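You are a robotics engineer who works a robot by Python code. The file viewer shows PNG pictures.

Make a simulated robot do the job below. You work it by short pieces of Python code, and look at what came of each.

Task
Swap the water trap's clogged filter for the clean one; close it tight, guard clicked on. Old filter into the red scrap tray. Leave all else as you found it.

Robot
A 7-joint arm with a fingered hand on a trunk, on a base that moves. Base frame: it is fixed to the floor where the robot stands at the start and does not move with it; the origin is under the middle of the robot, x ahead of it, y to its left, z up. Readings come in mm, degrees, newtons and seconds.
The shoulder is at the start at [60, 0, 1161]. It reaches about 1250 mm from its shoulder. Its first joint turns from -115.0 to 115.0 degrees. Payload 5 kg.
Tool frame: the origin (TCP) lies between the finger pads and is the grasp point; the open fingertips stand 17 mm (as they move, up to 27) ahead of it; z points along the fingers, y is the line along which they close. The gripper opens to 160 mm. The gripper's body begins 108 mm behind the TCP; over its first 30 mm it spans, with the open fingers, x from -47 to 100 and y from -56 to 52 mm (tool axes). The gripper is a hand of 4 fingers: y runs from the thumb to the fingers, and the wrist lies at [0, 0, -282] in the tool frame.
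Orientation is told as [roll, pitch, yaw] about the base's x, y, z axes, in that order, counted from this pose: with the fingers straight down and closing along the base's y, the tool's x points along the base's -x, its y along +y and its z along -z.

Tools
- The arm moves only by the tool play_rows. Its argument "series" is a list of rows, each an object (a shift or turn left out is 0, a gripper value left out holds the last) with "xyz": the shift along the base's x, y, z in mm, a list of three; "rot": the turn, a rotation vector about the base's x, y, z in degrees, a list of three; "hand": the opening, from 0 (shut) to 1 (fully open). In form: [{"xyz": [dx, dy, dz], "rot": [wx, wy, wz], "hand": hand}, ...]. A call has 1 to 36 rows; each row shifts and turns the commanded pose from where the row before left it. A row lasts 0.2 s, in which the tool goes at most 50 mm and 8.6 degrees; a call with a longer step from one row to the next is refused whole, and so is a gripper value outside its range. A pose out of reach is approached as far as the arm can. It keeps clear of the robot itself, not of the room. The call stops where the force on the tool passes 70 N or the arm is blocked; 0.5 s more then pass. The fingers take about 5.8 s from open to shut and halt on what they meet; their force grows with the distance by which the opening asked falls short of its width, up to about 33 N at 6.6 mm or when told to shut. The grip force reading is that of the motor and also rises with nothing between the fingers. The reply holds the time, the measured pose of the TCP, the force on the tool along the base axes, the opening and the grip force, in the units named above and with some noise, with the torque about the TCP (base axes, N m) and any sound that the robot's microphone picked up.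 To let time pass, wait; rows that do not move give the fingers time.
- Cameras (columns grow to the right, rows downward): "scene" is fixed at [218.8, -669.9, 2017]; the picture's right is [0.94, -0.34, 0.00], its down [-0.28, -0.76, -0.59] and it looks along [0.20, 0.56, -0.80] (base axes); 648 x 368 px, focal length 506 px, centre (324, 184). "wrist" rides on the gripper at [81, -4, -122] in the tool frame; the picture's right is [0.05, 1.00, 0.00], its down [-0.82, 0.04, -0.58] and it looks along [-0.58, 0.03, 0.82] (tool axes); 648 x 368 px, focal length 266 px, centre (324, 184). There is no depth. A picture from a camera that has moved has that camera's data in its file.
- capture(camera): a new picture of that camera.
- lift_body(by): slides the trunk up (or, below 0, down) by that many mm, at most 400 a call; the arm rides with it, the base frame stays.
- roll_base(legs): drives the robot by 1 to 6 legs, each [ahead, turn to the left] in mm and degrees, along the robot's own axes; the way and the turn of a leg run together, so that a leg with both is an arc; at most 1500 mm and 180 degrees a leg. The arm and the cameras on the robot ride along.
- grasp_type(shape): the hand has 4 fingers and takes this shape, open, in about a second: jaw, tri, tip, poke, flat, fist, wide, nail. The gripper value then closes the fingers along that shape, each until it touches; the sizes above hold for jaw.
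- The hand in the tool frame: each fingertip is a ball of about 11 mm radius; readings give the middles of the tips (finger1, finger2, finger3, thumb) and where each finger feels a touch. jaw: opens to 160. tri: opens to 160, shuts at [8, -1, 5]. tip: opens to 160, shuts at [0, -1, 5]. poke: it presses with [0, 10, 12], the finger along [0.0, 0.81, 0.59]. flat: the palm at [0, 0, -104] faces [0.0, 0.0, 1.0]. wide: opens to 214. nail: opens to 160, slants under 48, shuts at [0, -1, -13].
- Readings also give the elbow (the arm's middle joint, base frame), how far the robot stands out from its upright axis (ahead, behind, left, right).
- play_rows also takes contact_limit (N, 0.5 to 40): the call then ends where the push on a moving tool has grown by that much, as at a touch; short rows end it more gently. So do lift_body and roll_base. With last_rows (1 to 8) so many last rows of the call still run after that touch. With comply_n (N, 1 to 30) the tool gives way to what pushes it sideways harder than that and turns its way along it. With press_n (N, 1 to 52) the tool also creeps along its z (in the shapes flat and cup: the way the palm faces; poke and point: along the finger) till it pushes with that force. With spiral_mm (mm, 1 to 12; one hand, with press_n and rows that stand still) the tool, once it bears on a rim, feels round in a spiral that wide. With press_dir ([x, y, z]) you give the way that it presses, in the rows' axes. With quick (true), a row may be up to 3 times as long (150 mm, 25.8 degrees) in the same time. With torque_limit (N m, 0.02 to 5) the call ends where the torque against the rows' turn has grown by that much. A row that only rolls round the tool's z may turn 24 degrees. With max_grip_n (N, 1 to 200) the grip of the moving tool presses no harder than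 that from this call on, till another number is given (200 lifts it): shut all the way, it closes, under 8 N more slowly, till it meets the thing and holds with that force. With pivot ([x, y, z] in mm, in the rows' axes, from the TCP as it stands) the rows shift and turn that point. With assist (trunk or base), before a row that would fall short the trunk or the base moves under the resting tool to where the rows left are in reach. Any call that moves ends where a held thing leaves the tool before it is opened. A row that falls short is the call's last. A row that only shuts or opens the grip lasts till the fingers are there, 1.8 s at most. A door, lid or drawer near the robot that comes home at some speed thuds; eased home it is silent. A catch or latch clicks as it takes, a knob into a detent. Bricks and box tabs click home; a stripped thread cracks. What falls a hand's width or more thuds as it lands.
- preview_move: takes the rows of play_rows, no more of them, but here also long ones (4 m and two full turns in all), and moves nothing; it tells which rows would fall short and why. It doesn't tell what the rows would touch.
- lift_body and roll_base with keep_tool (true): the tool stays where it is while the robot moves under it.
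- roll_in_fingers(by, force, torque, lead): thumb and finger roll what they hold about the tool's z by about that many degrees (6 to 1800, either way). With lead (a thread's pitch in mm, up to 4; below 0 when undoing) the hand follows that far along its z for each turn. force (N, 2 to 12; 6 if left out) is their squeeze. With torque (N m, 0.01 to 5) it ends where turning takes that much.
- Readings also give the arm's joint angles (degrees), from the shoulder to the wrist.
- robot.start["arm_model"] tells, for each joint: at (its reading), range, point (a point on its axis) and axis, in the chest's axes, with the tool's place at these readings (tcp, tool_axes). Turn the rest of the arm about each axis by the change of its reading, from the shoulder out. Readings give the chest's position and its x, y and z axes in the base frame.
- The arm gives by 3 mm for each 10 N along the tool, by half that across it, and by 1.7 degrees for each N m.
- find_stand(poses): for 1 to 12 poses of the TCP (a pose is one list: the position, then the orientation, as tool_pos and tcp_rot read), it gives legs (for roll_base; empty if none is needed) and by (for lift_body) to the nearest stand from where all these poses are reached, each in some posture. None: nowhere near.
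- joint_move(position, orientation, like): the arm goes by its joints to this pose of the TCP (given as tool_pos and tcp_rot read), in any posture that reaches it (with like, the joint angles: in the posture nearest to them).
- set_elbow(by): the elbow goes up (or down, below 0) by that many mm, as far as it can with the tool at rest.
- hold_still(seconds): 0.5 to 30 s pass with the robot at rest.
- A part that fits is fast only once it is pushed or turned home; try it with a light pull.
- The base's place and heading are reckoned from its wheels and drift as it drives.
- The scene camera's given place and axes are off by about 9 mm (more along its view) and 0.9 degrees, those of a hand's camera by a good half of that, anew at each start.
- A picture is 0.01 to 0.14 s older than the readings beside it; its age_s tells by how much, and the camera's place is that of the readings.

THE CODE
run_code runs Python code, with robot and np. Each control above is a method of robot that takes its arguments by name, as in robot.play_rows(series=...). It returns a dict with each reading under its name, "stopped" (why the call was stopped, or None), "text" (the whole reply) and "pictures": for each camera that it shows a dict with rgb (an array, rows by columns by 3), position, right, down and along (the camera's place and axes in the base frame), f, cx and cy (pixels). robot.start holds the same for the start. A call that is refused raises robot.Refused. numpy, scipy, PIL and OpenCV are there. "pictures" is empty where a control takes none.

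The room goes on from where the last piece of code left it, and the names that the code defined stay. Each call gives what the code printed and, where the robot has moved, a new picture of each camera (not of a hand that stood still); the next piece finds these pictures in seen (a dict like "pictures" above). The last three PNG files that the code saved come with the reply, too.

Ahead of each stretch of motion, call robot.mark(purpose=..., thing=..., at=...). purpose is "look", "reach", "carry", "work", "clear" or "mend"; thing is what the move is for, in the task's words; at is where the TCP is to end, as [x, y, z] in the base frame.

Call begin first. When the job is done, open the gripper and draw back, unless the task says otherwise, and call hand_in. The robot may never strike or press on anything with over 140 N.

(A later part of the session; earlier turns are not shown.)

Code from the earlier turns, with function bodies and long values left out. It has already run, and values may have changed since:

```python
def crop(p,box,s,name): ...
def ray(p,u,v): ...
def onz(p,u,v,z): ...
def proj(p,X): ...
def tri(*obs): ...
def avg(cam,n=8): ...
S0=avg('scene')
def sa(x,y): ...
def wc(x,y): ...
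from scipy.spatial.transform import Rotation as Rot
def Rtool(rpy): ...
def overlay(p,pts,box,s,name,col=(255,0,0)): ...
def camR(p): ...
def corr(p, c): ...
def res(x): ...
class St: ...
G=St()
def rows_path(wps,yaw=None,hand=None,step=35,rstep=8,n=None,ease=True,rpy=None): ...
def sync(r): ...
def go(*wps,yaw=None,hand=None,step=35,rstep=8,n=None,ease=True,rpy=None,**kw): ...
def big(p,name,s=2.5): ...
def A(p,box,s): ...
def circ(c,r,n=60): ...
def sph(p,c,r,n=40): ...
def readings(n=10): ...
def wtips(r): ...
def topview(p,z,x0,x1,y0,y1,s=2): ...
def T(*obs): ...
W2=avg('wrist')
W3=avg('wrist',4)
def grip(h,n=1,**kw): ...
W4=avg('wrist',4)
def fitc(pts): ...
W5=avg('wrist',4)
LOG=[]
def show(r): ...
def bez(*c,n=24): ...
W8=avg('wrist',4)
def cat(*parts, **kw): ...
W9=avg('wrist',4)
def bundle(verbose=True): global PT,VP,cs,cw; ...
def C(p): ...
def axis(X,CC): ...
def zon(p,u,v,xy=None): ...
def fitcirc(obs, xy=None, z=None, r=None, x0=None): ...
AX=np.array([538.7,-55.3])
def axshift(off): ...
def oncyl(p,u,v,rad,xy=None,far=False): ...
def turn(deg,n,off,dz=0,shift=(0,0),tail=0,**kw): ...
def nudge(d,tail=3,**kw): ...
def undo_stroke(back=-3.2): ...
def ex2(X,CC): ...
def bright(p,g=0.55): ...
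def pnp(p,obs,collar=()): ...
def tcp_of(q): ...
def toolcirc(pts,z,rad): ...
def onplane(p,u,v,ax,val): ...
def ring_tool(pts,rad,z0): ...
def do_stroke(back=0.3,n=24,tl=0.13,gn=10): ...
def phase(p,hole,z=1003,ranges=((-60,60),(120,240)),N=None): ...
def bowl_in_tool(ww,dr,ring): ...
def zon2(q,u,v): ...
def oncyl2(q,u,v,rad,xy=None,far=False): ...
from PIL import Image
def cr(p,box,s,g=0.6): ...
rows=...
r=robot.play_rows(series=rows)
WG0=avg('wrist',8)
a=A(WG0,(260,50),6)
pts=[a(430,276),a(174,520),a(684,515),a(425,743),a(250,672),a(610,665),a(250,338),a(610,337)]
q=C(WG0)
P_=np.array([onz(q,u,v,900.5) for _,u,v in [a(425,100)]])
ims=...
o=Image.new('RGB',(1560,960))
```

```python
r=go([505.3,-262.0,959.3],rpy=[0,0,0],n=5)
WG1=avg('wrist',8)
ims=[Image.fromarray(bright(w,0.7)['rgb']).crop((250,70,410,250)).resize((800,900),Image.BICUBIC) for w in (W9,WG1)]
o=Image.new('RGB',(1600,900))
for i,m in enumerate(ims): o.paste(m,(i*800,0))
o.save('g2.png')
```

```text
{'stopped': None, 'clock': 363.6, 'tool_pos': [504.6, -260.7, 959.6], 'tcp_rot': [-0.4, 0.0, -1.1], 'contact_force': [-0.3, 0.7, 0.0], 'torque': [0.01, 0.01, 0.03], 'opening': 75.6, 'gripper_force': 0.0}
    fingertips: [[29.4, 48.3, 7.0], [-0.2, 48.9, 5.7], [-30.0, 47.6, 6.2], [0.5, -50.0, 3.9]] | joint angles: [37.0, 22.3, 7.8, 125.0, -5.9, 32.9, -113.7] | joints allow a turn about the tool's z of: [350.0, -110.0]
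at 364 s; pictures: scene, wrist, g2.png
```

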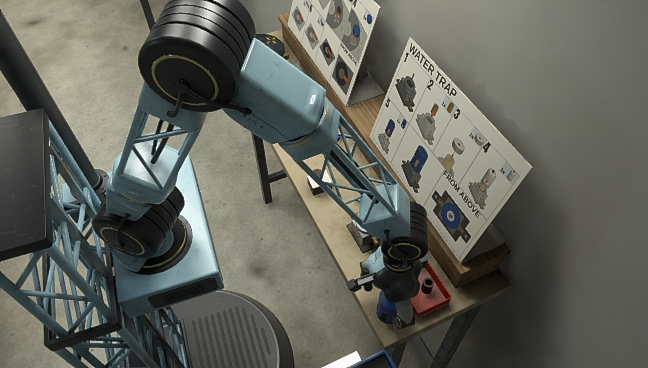

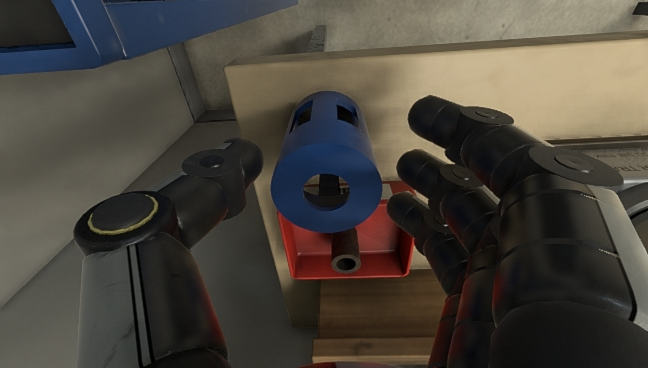

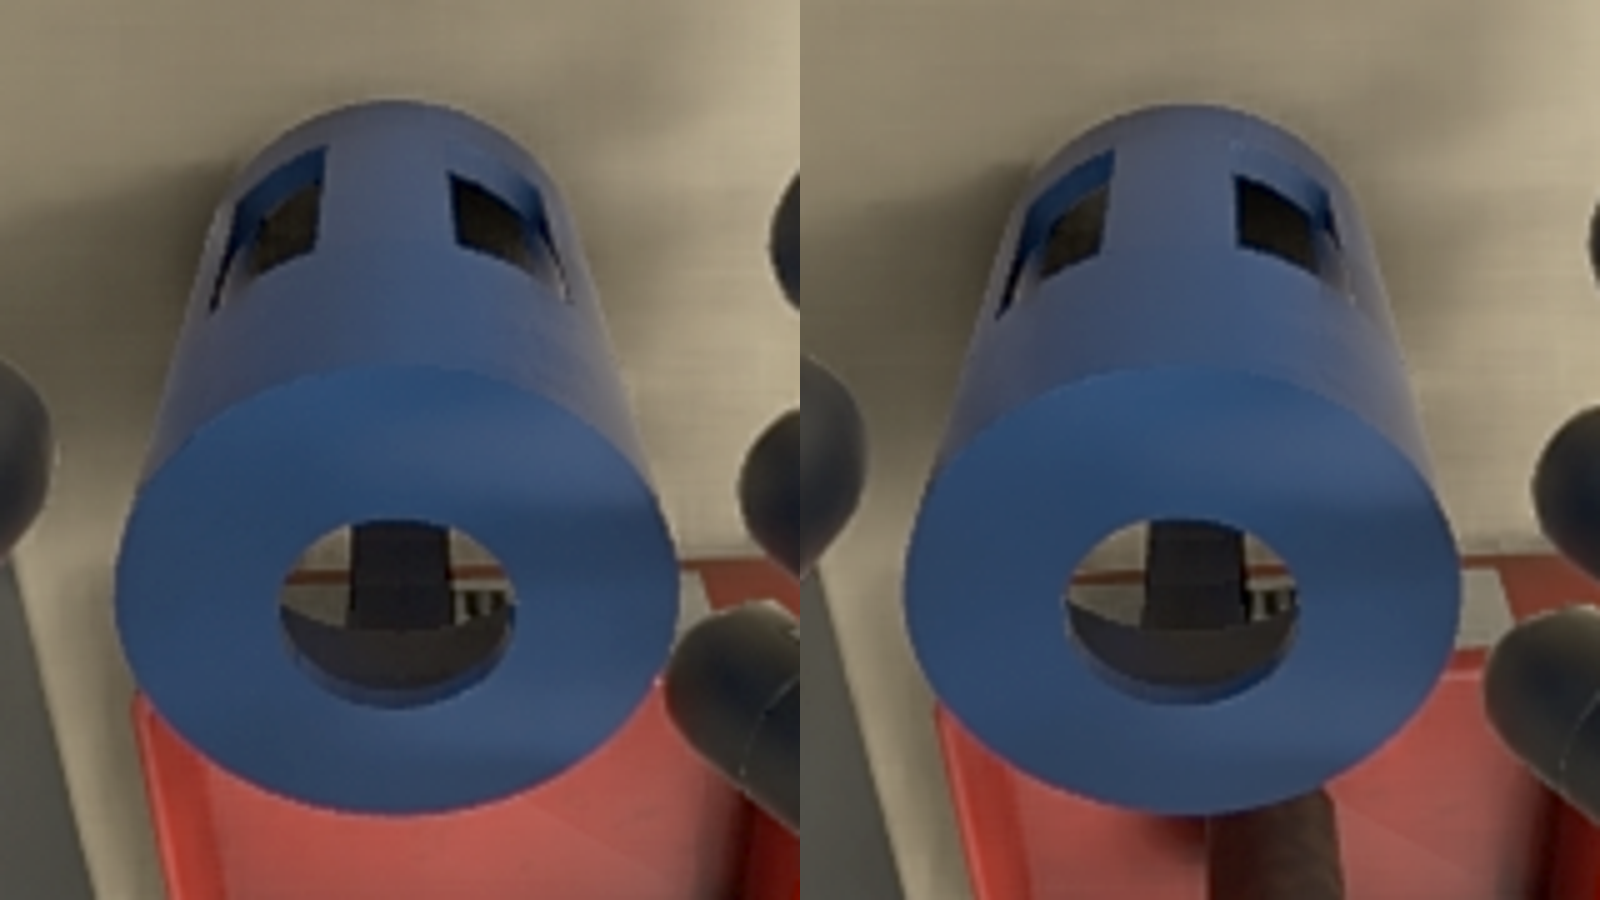

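```python
d=np.array([1.6,-1.2,0])
r=robot.play_rows(series=[{'xyz':list(map(float,d)),'rot':[0.3,0,0.6],'hand':0.43},{'hand':0.0},{'hand':0.0}],max_grip_n=25)
G.pos=G.pos+d;G.R=Rot.from_rotvec([0.3,0,0.6],degrees=True)*G.R;G.yaw+=0.6;G.hand=0;show(r)
WG2=avg('wrist',8)
ims=[Image.fromarray(bright(w,0.7)['rgb']).crop((250,70,410,250)).resize((800,900),Image.BICUBIC) for w in (W8,WG2)]
o=Image.new('RGB',(1600,900))
for i,m in enumerate(ims): o.paste(m,(i*800,0))
o.save('g2.png')
```

```text
{'stopped': None, 'clock': 366.8, 'tool_pos': [505.9, -261.7, 960.5], 'tcp_rot': [-0.1, 0.0, -0.3], 'contact_force': [0.0, -0.9, -0.3], 'torque': [-0.01, -0.01, 0.0], 'opening': 38.1, 'gripper_force': 17.6}
    mean force: [-0.14, 0.1, 0.13] | fingertips: [[29.8, 17.3, 6.0], [-0.2, 35.2, 6.7], [-30.0, 20.2, 6.1], [0.0, -36.9, 4.7]] | touch: [[24.5, 12.2, 7.1], [0.5, 26.8, 5.3], [-23.7, 17.8, 5.7], [-1.2, -28.1, 3.5]] | joint angles: [37.5, 22.5, 8.2, 124.6, -5.8, 33.1, -114.9] | joints allow a turn about the tool's z of: [350.0, -110.0]
at 367 s; pictures: scene, wrist, g2.png
```

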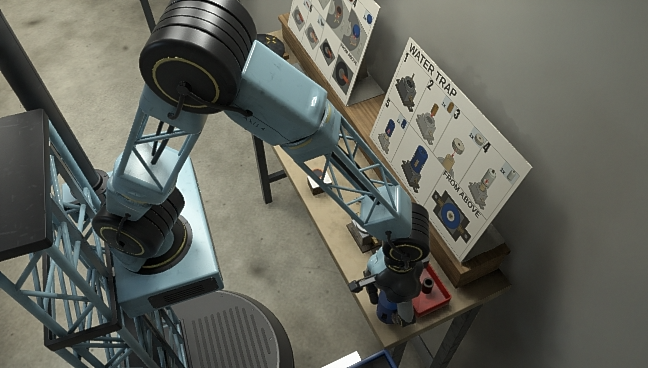

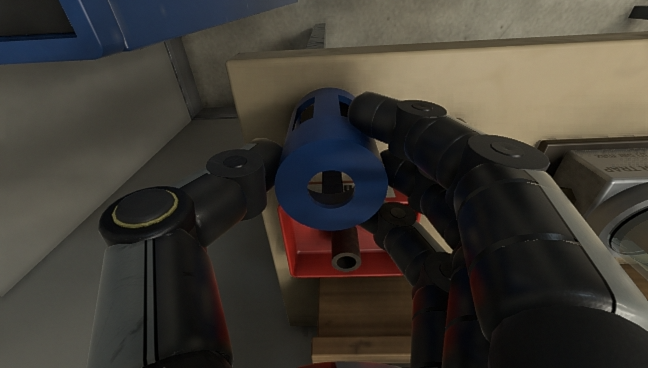

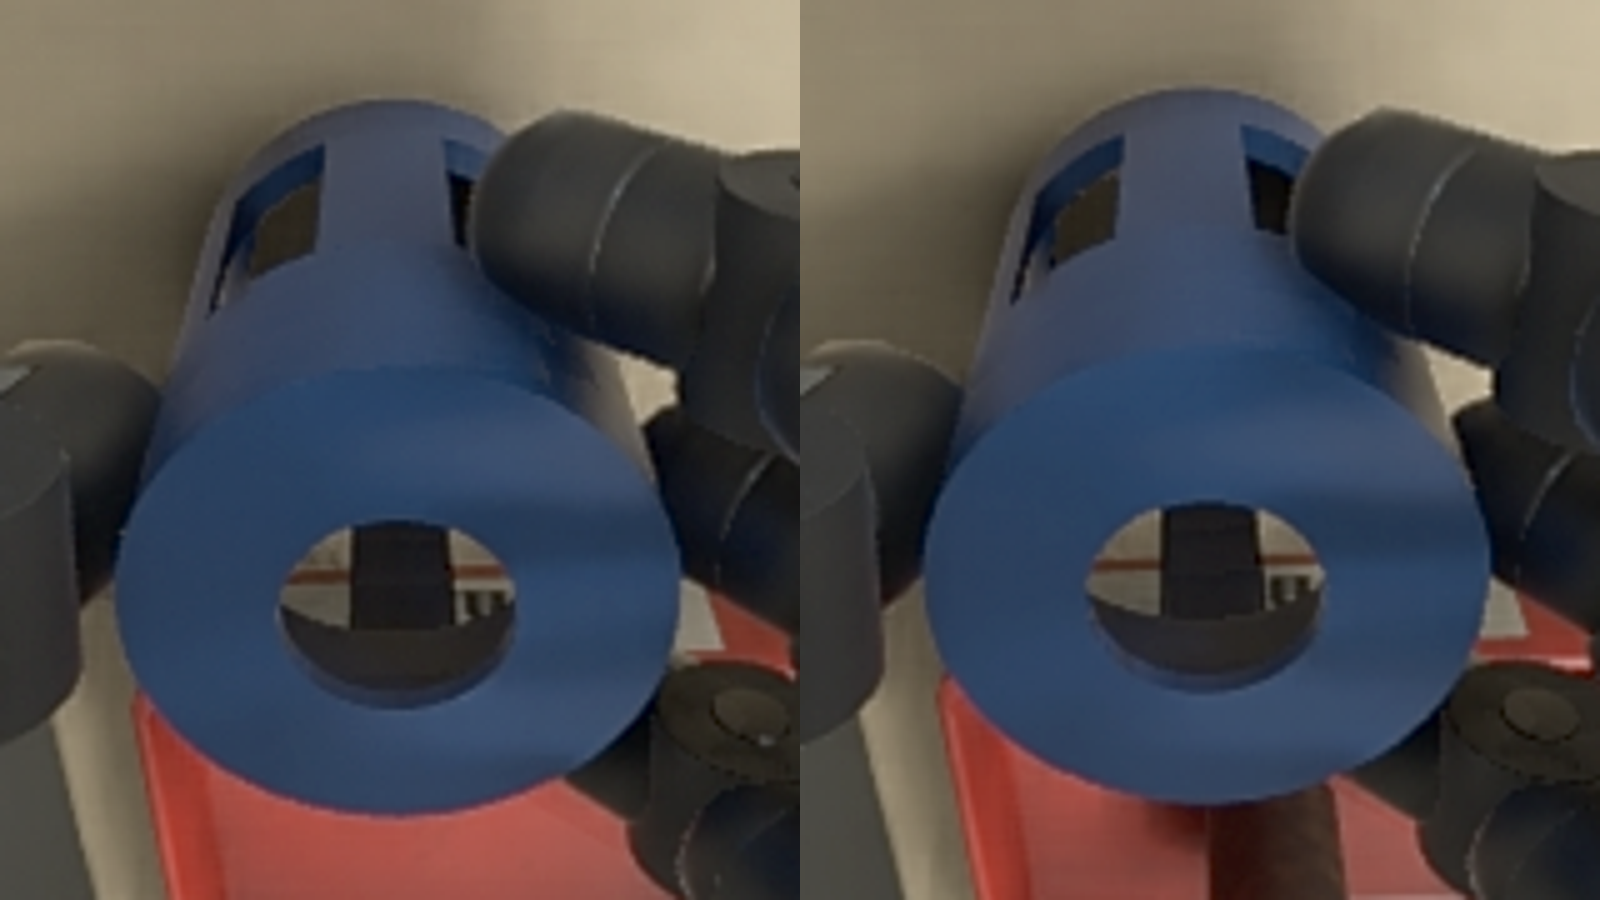

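```python
robot.mark(purpose='carry',thing='guard',at=[538,-55.3,1022])
p0=G.pos.copy();R_0=G.R;y_0=G.yaw
rows=cat(dict(wps=[p0+[0,0,5]],n=1,ease=False),dict(wps=[p0+[0,0,20]],n=1,ease=False),
         dict(bez=[p0+[0,0,190],[538,-70,1190],[538.0,-55.3,1114]],n=16,rpy=[0.2,0,0.3]))
pp=p0.copy();ok=True
for w in rows:
    pp=pp+w['xyz'];dd=np.linalg.norm(pp[:2]-AX);print(pp.round(1),round(dd,1),round(np.linalg.norm(w['xyz']),1))
    if dd<75 and pp[2]<1112: ok=False
if ok:
    r=robot.play_rows(series=rows,max_grip_n=30);show(r)
    WG3=avg('wrist',8);SG3=avg('scene',8)
    ims=[Image.fromarray(bright(w,0.7)['rgb']).crop((250,30,410,250)).resize((720,990),Image.BICUBIC) for w in (WG2,WG3)]
    o=Image.new('RGB',(1440,990))
    for i,m in enumerate(ims): o.paste(m,(i*720,0))
    o.save('g2.png')
else: G.pos=p0;G.R=R_0;G.yaw=y_0
```

```text
[ 506.9 -263.2  964.3] 210.3 5.0
[ 506.9 -263.2  979.3] 210.3 15.0
[ 507.  -262.7  989.4] 209.8 10.1
[ 507.1 -261.7 1003.2] 208.8 13.8
[ 507.6 -259.1 1020.3] 206.2 17.3
[ 508.4 -253.8 1040. ] 200.8 20.5
[ 509.8 -245.  1061.4] 191.9 23.1
[ 511.8 -232.5 1083.2] 179.2 25.2
[ 514.5 -215.5 1103.5] 162.0 26.7
[ 517.7 -194.9 1121.4] 141.2 27.4
[ 521.4 -171.7 1135.5] 117.7 27.4
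[ 525.2 -147.2 1145.2] 92.9 26.7
[ 528.9 -122.8 1150. ] 68.2 25.2
[ 532.3  -99.9 1149.8] 45.1 23.1
[ 535.1  -80.5 1144.4] 25.4 20.4
[ 536.9  -66.4 1134.8] 11.2 17.2
[ 537.8  -58.4 1123.6] 3.3 13.7
[ 538.   -55.3 1114. ] 0.7 10.1
{'stopped': None, 'clock': 370.8, 'tool_pos': [538.2, -55.7, 1114.5], 'tcp_rot': [-0.1, 0.1, -0.3], 'contact_force': [0.0, 0.2, -1.2], 'torque': [0.01, 0.02, 0.0], 'opening': 37.7, 'gripper_force': 21.1}
    fingertips: [[29.7, 17.6, 6.6], [-0.2, 35.2, 6.7], [-29.8, 19.1, 5.7], [0.0, -36.9, 4.7]] | touch: [[23.8, 12.5, 6.8], [1.0, 26.3, 6.0], [-22.5, 17.0, 6.1], [-1.8, -27.9, 4.0]] | joint angles: [24.1, 6.2, 18.7, 122.9, -2.7, 51.2, -93.5] | joints allow a turn about the tool's z of: [270.0, -80.0]
at 371 s; pictures: scene, wrist, g2.png
```

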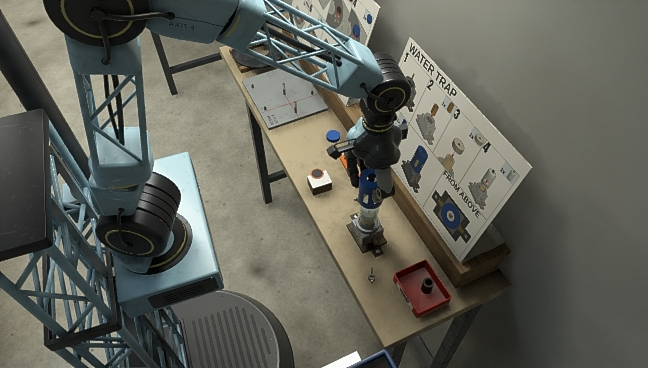

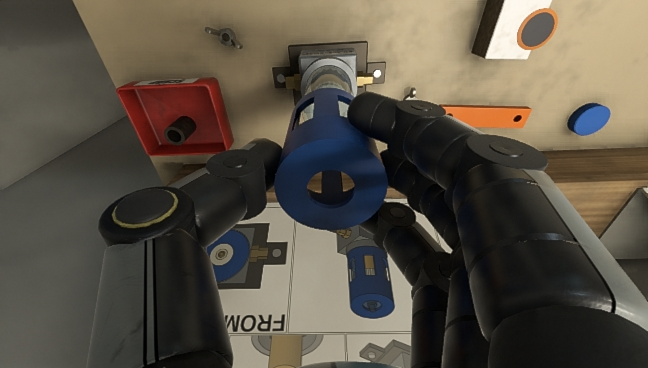

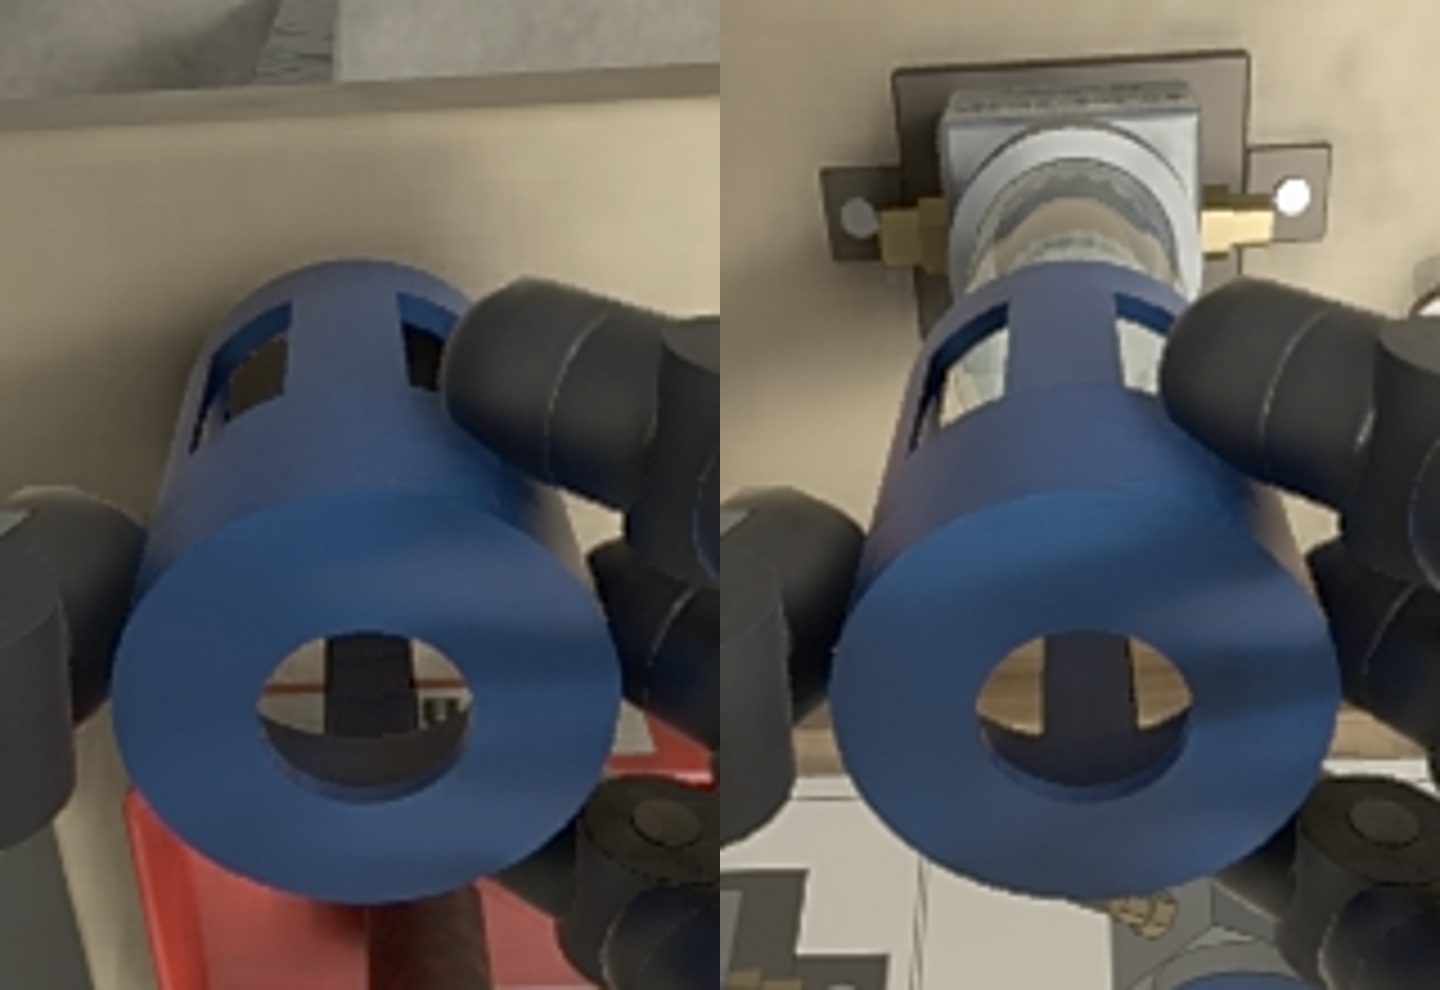

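```python
crop(bright(WG3,0.7),(265,30,395,130),11,'g1.png')
crop(bright(WG3,0.7),(265,130,395,240),11,'g2.png')
crop(bright(SG3,0.7),(335,150,405,265),10,'g3.png')
```

```text
at 371 s; pictures: g1.png, g2.png, g3.png
```

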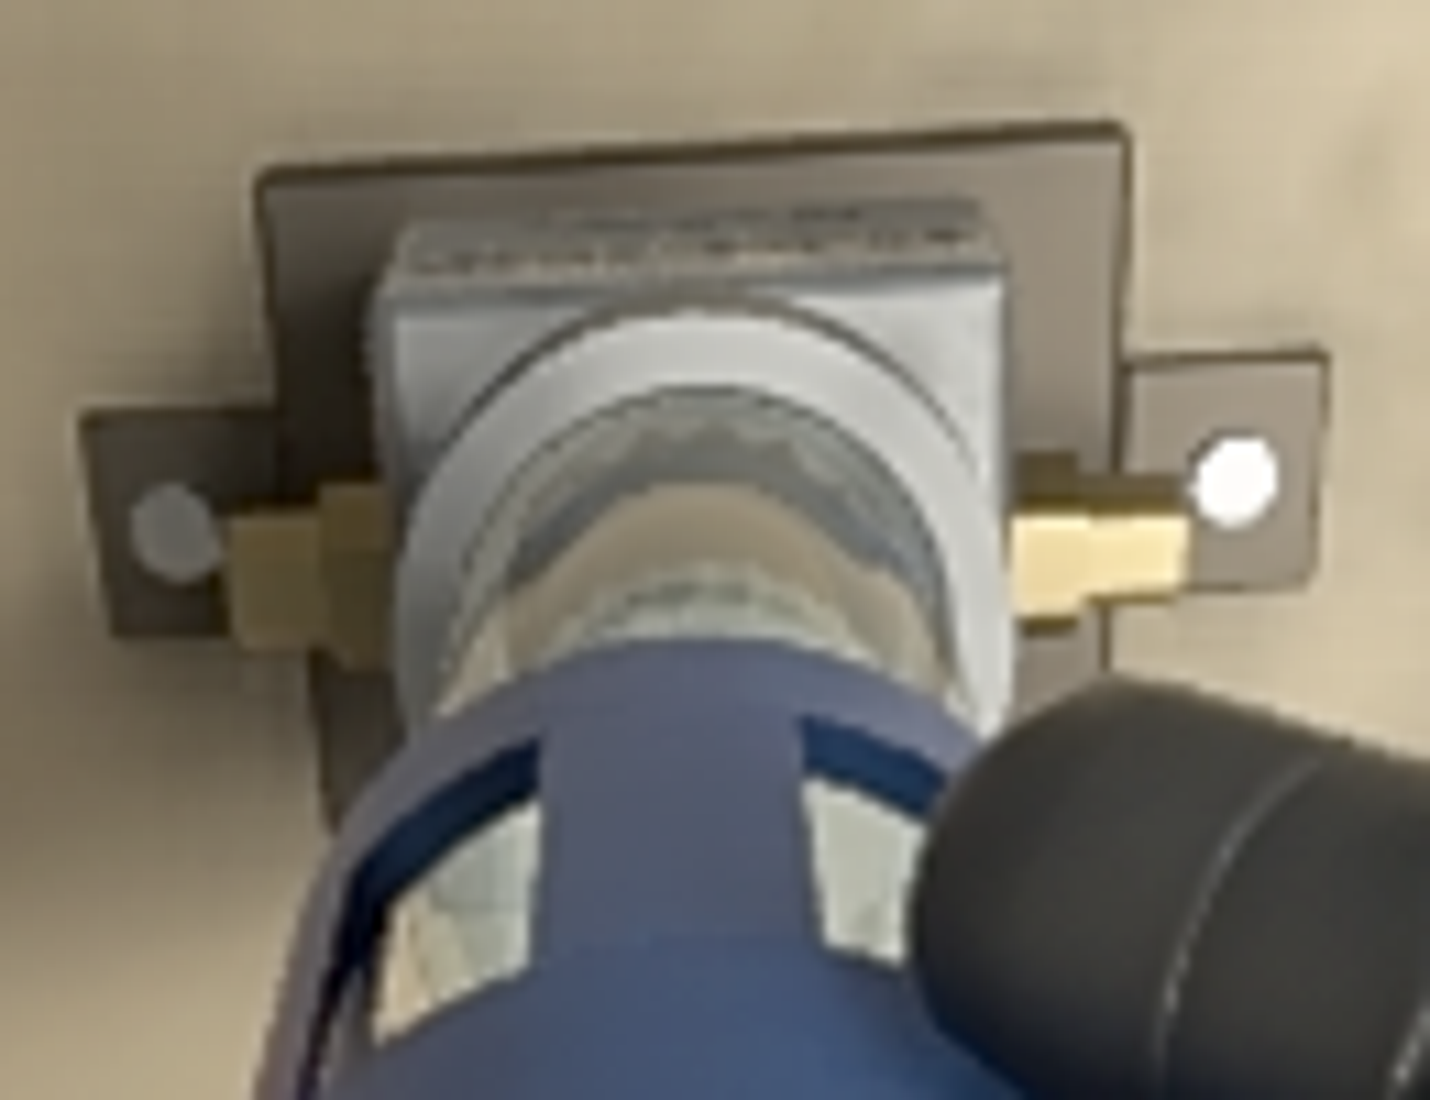

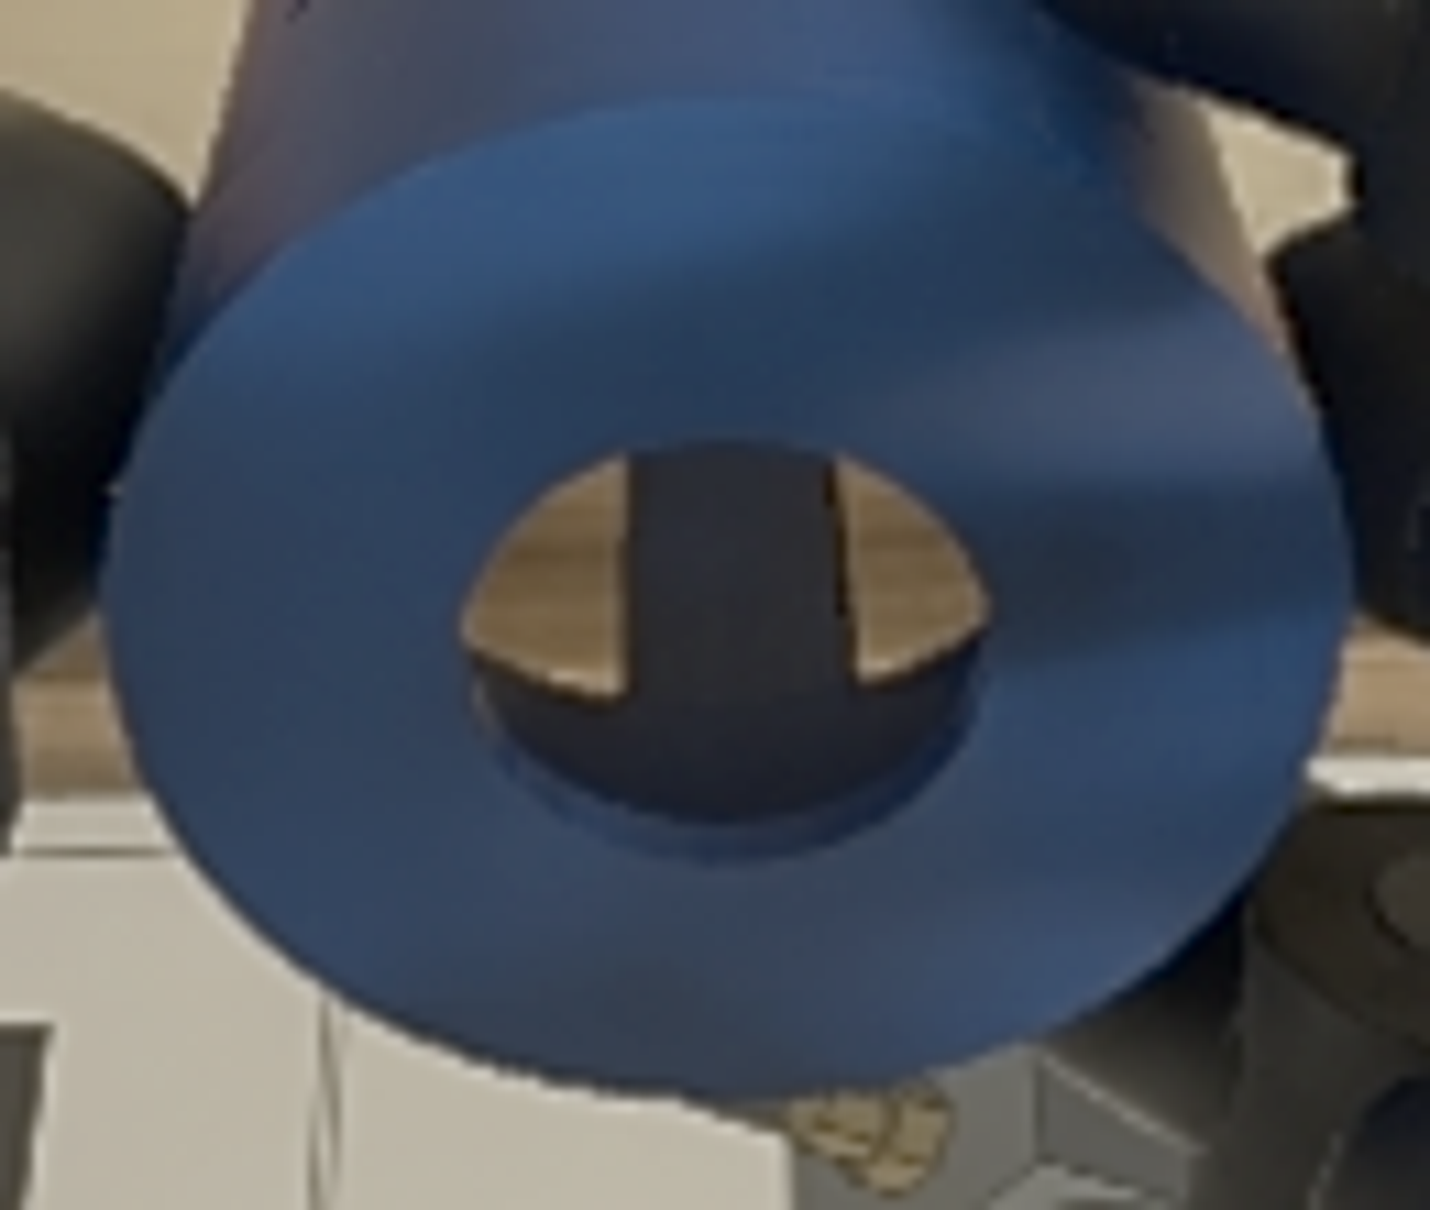

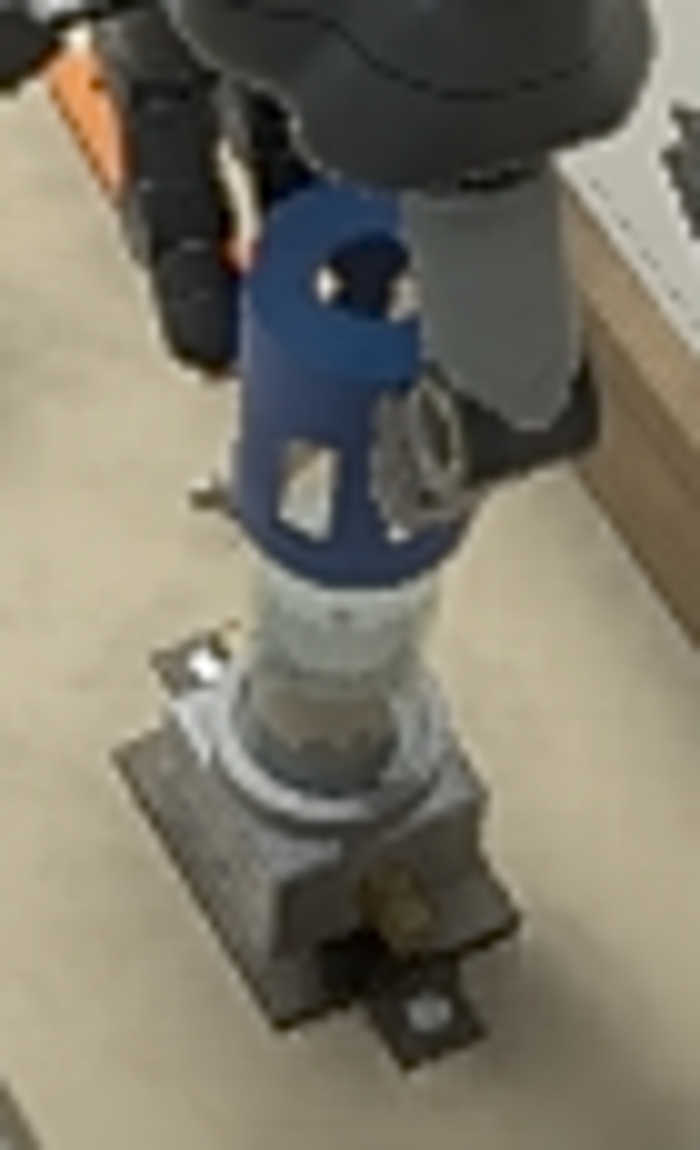

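```python
a=A(WG3,(265,30),11);b=A(WG3,(265,130),11)
q=pnp(WG3,[('pl1',a(256,176)),('pl2',a(1130,122)),('boltn',a(176,533)),('boltf',a(1236,482))],[a(700,312),a(394,620),a(1014,610),a(500,402),a(900,390)])
t,R=tcp_of(q);print(t,R.round(3))
top,f=ring_tool([b(730,95),b(100,600),b(1355,590),b(730,1102),b(300,975),b(1150,975),b(300,232),b(1200,265)],27.5,-19);print(top,f)
bot,f=toolcirc([a(700,637),a(550,660),a(430,722),a(850,655),a(960,715),a(350,810)],top[2]+78.8,27.5);print(bot,f)
print('top',t+R@top,'bot',t+R@bot,AX)
```

```text
pnp 46732.6 [-9.45 -0.47 62.64] [ 0.3   0.03 -0.09]
[ 526.4   -55.69 1176.97] [[-1.    0.   -0.01]
 [ 0.    1.   -0.  ]
 [ 0.01 -0.   -1.  ]]
[  0.43   0.03 -20.35] [-0.01  0.01 -0.   -0.22  0.12  0.2   0.04 -0.03 -0.2 ]
[-0.46 -0.81 58.45] [-0.31 -0.09  0.18  0.15  0.11  0.05]
top [ 526.08  -55.58 1197.32] bot [ 526.55  -56.71 1118.52] [538.7 -55.3]
at 371 s; pictures: none, as the robot has not moved
```

```python
print(PT)
q=pnp(WG3,[('pl2',a(256,176)),('pl1',a(1130,122)),('boltn',a(176,533)),('boltf',a(1236,482))],[a(700,312),a(394,620),a(1014,610),a(500,402),a(900,390)])
t,R=tcp_of(q);print(t,R.round(3))
print('top',t+R@top,'bot',t+R@bot,AX)
```

```text
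{'h1': array([576.49, 188.87, 909.38]), 'h2': array([579.41, 100.95, 909.38]), 'disc': array([573.09, 284.56, 909.8 ]), 'wing1': array([564.49,  48.91, 908.21]), 'patch': array([477.01, 146.51, 934.66]), 'filt': array([470.96, 255.64, 935.45]), 'boltn': array([ 544.73, -112.11,  906.6 ]), 'boltf': array([532.98,   1.47, 906.54]), 'pl1': array([500.76, -14.93, 907.44]), 'pl2': array([ 509.78, -102.56,  907.48]), 'pl3': array([577.04, -95.77, 907.41]), 'pl4': array([568.06,  -7.82, 907.36]), 'gtop': array([ 538.7 ,  -55.28, 1037.97]), 'wing2': array([ 504.13, -170.68,  908.  ]), 'bxc': array([505.62, 106.5 , 933.47]), 'bxc2': array([503.75, 150.75, 933.45]), 'fa': array([ 677.44, -157.13, 1056.88]), 'fb': array([ 671.58,  -99.45, 1056.76]), 'tc': array([ 635.81, -185.68,  930.99]), 'drain': array([ 538.79,  -55.34, 1044.32]), 'stud': array([538.47, -55.31, 999.18]), 'foot': array([505.48, 106.44, 900.46])}
pnp 15.0 [ 0.12  0.13 -0.49] [-0.09 -0.    0.  ]
[ 536.82  -55.1  1114.37] [[-1.    0.01  0.  ]
 [ 0.01  1.   -0.  ]
 [-0.   -0.   -1.  ]]
top [ 536.36  -55.01 1134.72] bot [ 537.37  -56.08 1055.92] [538.7 -55.3]
at 371 s; pictures: none, as the robot has not moved
```

```python
p0=G.pos.copy();e=G.R.as_euler('xyz',degrees=True)
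rows=cat(dict(wps=[p0+[2.0,0,-12]],n=2,rpy=list(e+[0.6,0.6,0]),ease=False),dict(wps=[[p0[0]+2.0,p0[1],1027]],n=15,ease=False))
r=robot.play_rows(series=rows,contact_limit=5)
if r['stopped']: sync(r)
show(r);print(G.pos)
WG4=avg('wrist',8)
crop(bright(WG4,0.7),(250,40,410,240),6,'g1.png')
```

```text
{'stopped': None, 'clock': 374.7, 'tool_pos': [538.5, -56.1, 1027.6], 'tcp_rot': [0.5, 0.6, -0.5], 'contact_force': [-1.6, -0.2, 0.4], 'torque': [-0.03, 0.03, -0.03], 'opening': 37.7, 'gripper_force': 21.1}
    fingertips: [[29.7, 17.6, 6.6], [-0.2, 35.2, 6.7], [-29.8, 19.1, 5.7], [0.0, -36.9, 4.7]] | touch: [[24.0, 11.8, 6.4], [1.6, 27.3, 6.4], [-23.0, 16.1, 6.4], [-0.3, -28.3, 3.8]] | joint angles: [22.8, 13.9, 17.7, 126.8, -5.6, 40.7, -90.7] | joints allow a turn about the tool's z of: [330.0, -140.0]
[ 540.   -55.3 1027. ]
at 375 s; pictures: scene, wrist, g1.png
```

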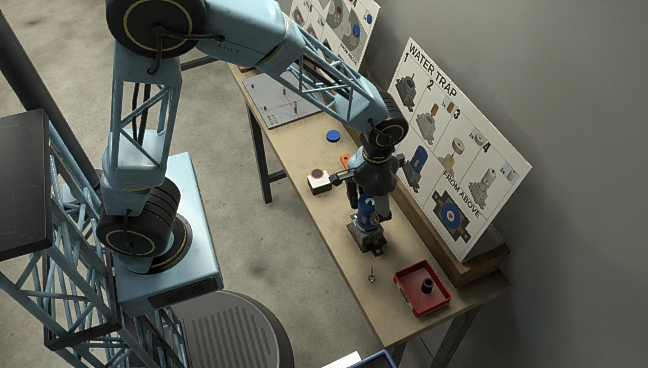

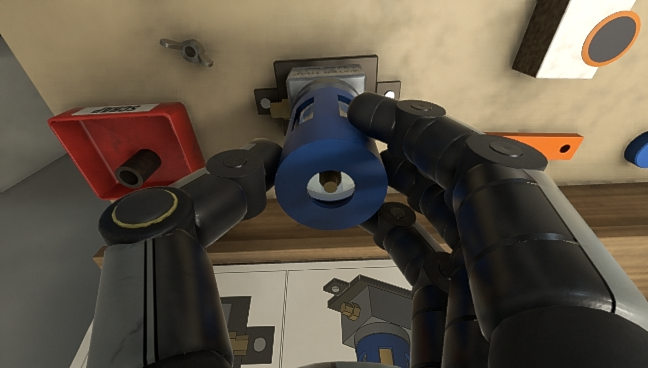

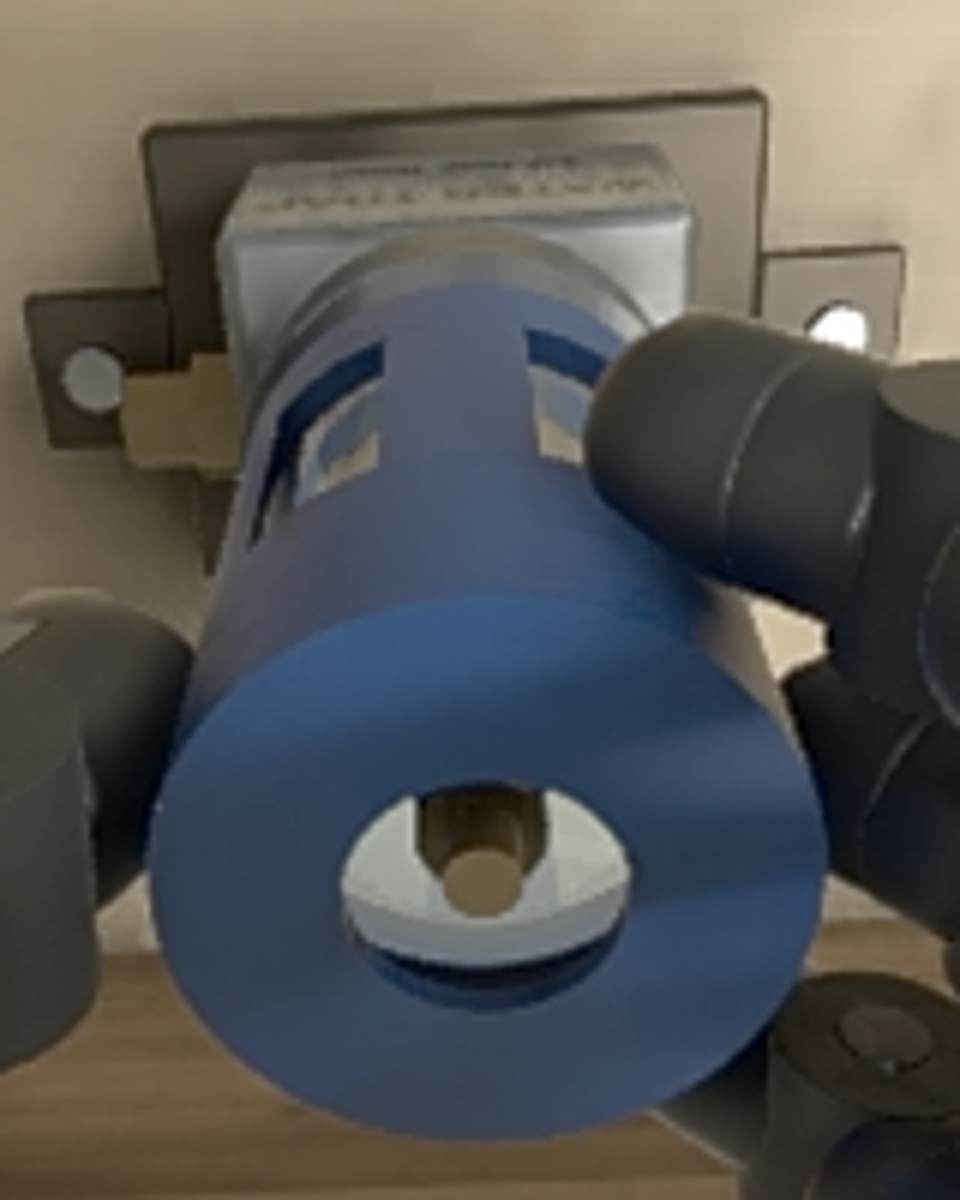

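```python
robot.mark(purpose='work',thing='guard',at=[538.5,-55.5,1017])
p0=G.pos.copy()
rows=cat(dict(wps=[p0+[-0.7,0,-3]],n=1,ease=False),dict(wps=[p0+[-0.7,0,-17]],n=10,ease=False))+[{}]*2
r=robot.play_rows(series=rows,contact_limit=25,max_grip_n=200)
if r['stopped']: sync(r)
show(r);print(G.pos);print(r['text'])
WG5=avg('wrist',8)
ims=[Image.fromarray(bright(w,0.7)['rgb']).crop((250,40,410,240)).resize((800,1000),Image.BICUBIC) for w in (W4,WG5)]
o=Image.new('RGB',(1600,1000))
for i,m in enumerate(ims): o.paste(m,(i*800,0))
o.save('g2.png')
```

```text
{'stopped': None, 'clock': 377.4, 'tool_pos': [538.2, -56.1, 1019.6], 'tcp_rot': [0.7, 0.5, -0.8], 'contact_force': [-4.2, -0.2, 19.7], 'torque': [0.02, 0.06, -0.11], 'opening': 38.4, 'gripper_force': 32.8}
    mean force: [-4.39, 0.72, 19.22] | fingertips: [[30.7, 16.0, 6.3], [-0.3, 35.4, 6.5], [-29.2, 17.5, 4.7], [1.0, -36.4, 3.1]] | touch: [[24.5, 11.7, 6.4], [0.7, 27.1, 5.7], [-23.2, 14.2, 4.8], [-1.2, -26.7, 3.2]] | joint angles: [22.7, 14.7, 17.5, 127.2, -5.9, 39.4, -90.4] | joints allow a turn about the tool's z of: [330.0, -140.0] | heard: snap
[ 539.3  -55.3 1010. ]
clock: 377.4
tool_pos: [538.2, -56.1, 1019.6]
tcp_rot: [0.7, 0.5, -0.8]
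contact_force: [-4.2, -0.2, 19.7]
mean force: [-4.39, 0.72, 19.22]
torque: [0.02, 0.06, -0.11]
opening: 38.4
gripper_force: 32.8
shape: jaw
fingertips: [[30.7, 16.0, 6.3], [-0.3, 35.4, 6.5], [-29.2, 17.5, 4.7], [1.0, -36.4, 3.1]]
touch: [[24.5, 11.7, 6.4], [0.7, 27.1, 5.7], [-23.2, 14.2, 4.8], [-1.2, -26.7, 3.2]]
joint angles: [22.7, 14.7, 17.5, 127.2, -5.9, 39.4, -90.4]
elbow: [218.9, -52.4, 1633.9]
joints allow a turn about the tool's z of: [330.0, -140.0]
trunk travel left (down, up): [-514.0, 476.0]
robot x, y, heading: [1.9, 0.5, -0.0]
stands out: [596.0, 310.0, 350.0, 350.0]
chest position: [-1.6, 1.0, 1160.2]
chest axes: [[1.0, 0.0, 0.0009], [0.0, 1.0, -0.0002], [-0.0009, 0.0002, 1.0]]
heard: snap
at 377 s; pictures: scene, wrist, g2.png
```

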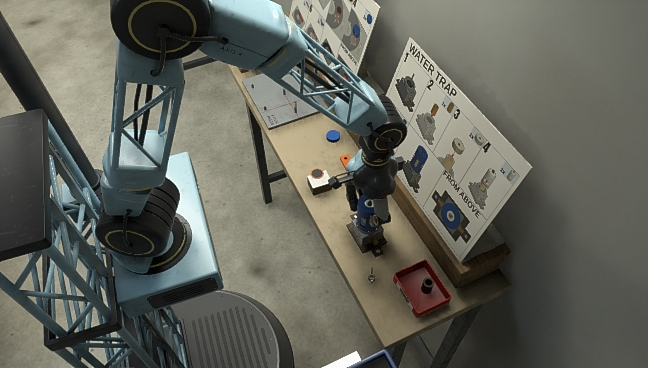

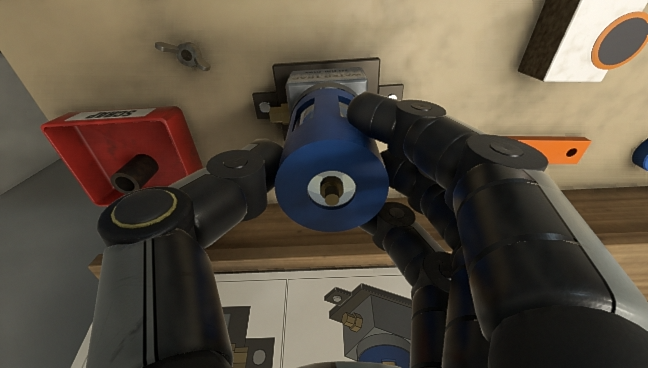

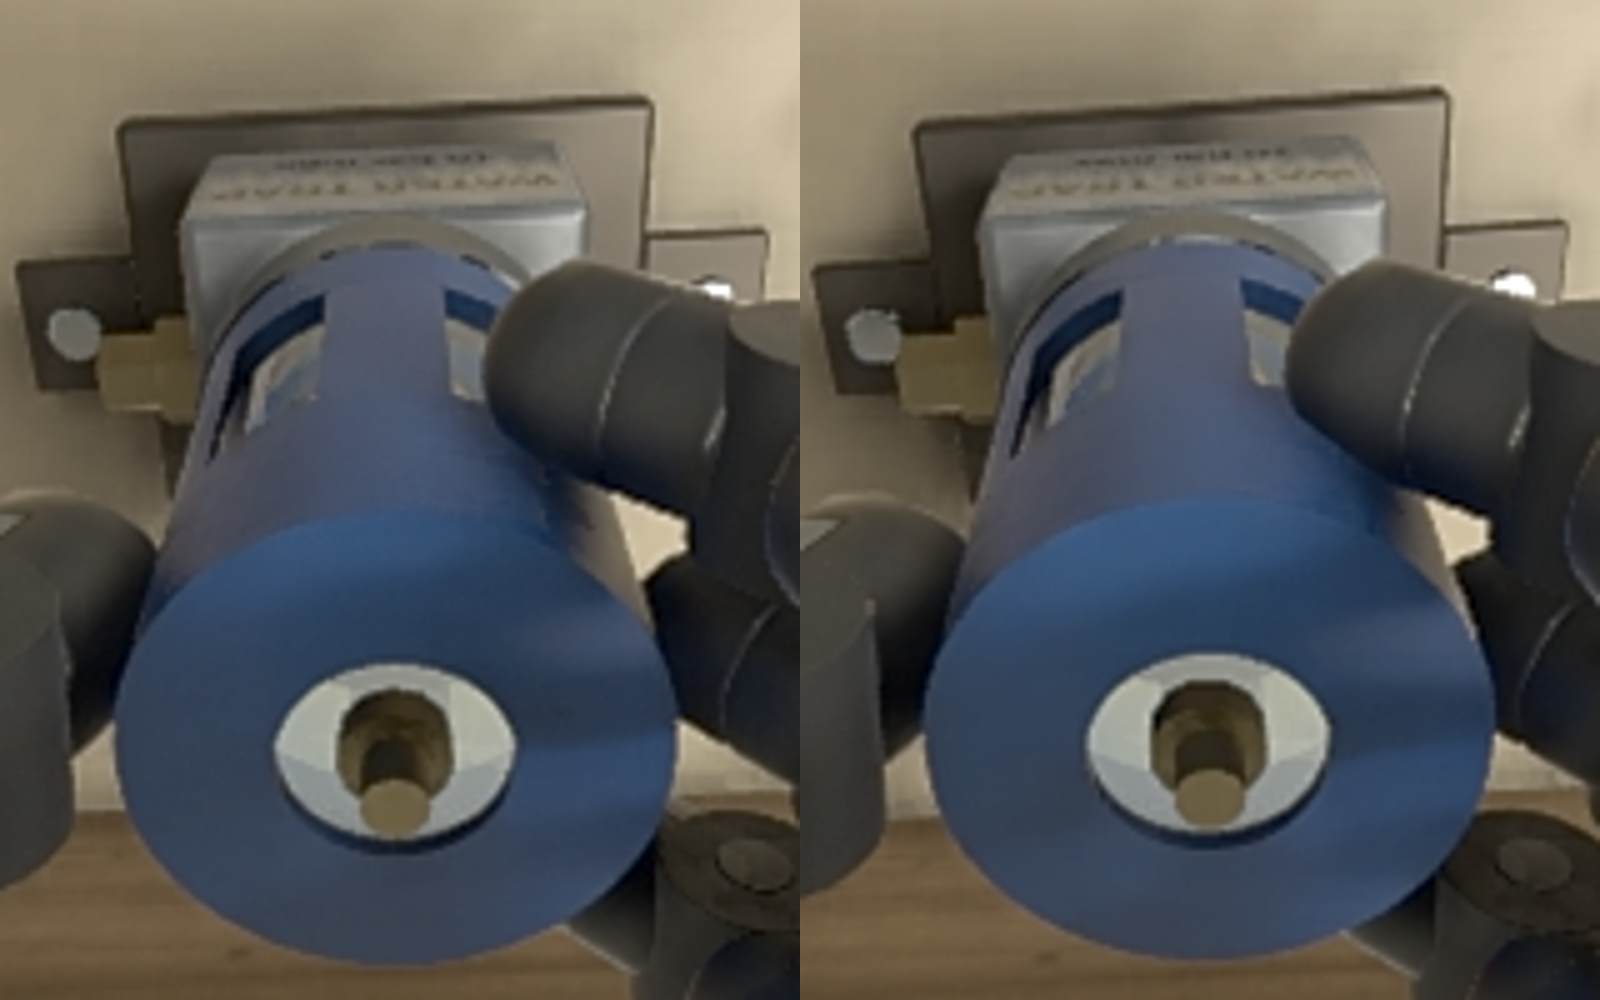

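```python
p0=G.pos.copy()
rows=cat(dict(wps=[[p0[0]-0.6,p0[1],1021.2]],n=5,ease=True))+[{}]*3
r=robot.play_rows(series=rows);show(r)
```

```text
{'stopped': None, 'clock': 379.2, 'tool_pos': [537.8, -56.1, 1021.9], 'tcp_rot': [0.6, 0.5, -0.5], 'contact_force': [-0.1, -0.7, 0.0], 'torque': [-0.03, 0.0, 0.02], 'opening': 38.4, 'gripper_force': 23.1}
    mean force: [0.38, -0.11, -1.05] | fingertips: [[30.6, 17.1, 5.9], [-0.3, 35.4, 6.5], [-30.1, 18.7, 6.0], [-0.4, -37.0, 3.1]] | touch: [[24.6, 11.6, 6.3], [1.1, 26.6, 5.7], [-22.4, 15.5, 6.3], [-1.2, -26.2, 4.0]] | joint angles: [22.8, 14.2, 17.6, 127.2, -5.7, 39.9, -90.6] | joints allow a turn about the tool's z of: [330.0, -140.0] | heard: pop
at 379 s; pictures: scene, wrist
```

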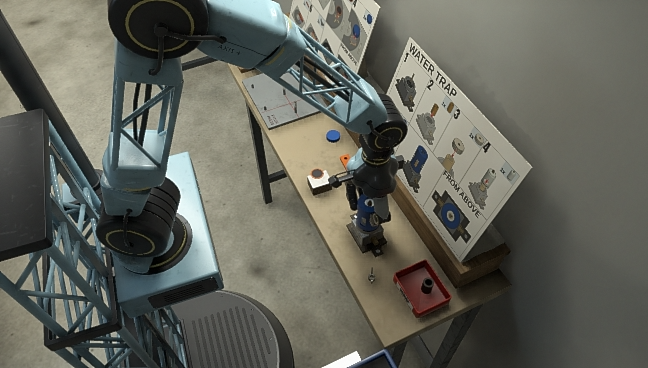

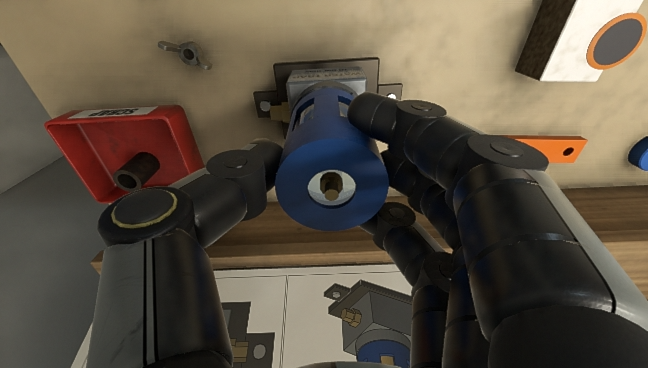

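```python
WG6=avg('wrist',8)
ims=[Image.fromarray(bright(w,0.7)['rgb']).crop((270,50,400,240)).resize((520,760),Image.BICUBIC) for w in (W4,WG5,WG6)]
o=Image.new('RGB',(1560,760))
for i,m in enumerate(ims): o.paste(m,(i*520,0))
o.save('g2.png')
for l in LOG[:12]: print(l)
```

```text
(array([ 538.,  -54., 1128.]), array([ 536.8,  -54. , 1127.2]), np.float64(0.0))
(array([ 505., -262.,  982.]), array([ 504.7, -261.7,  981.4]), np.float64(0.0))
(array([ 506.4, -262. ,  959.3]), array([ 506.4, -262. ,  959.3]), np.float64(0.0))
(array([ 505. , -262. ,  959.3]), array([ 506.4, -262. ,  959.3]), 0.0)
(array([ 538.5,  -55. , 1080. ]), array([ 539. ,  -56.2, 1080.4]), np.float64(-255.0))
(array([ 537.4,  -52.2, 1011. ]), array([ 536.7,  -52.3, 1009.2]), np.float64(-255.0))
(array([ 537.4,  -52.2, 1011. ]), array([ 539.3,  -52.3, 1008.7]), np.float64(-255.0))
(array([ 535.89,  -52.52, 1011.3 ]), array([ 537. ,  -51.3, 1009.1]), np.float64(-213.0))
(array([ 541.09,  -54.71, 1014.1 ]), array([ 542.3,  -53.9, 1011.3]), np.float64(62.0))
(array([ 541.69,  -54.21, 1012.3 ]), array([ 542.3,  -54.1, 1011.5]), np.float64(62.0))
(array([ 540.05,  -51.83, 1011.3 ]), array([ 539.7,  -51.5, 1013.5]), np.float64(-255.0))
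(array([ 540.05,  -51.83, 1011.3 ]), array([ 540.6,  -52.3, 1012.2]), np.float64(-255.0))
at 379 s; pictures: g2.png
```

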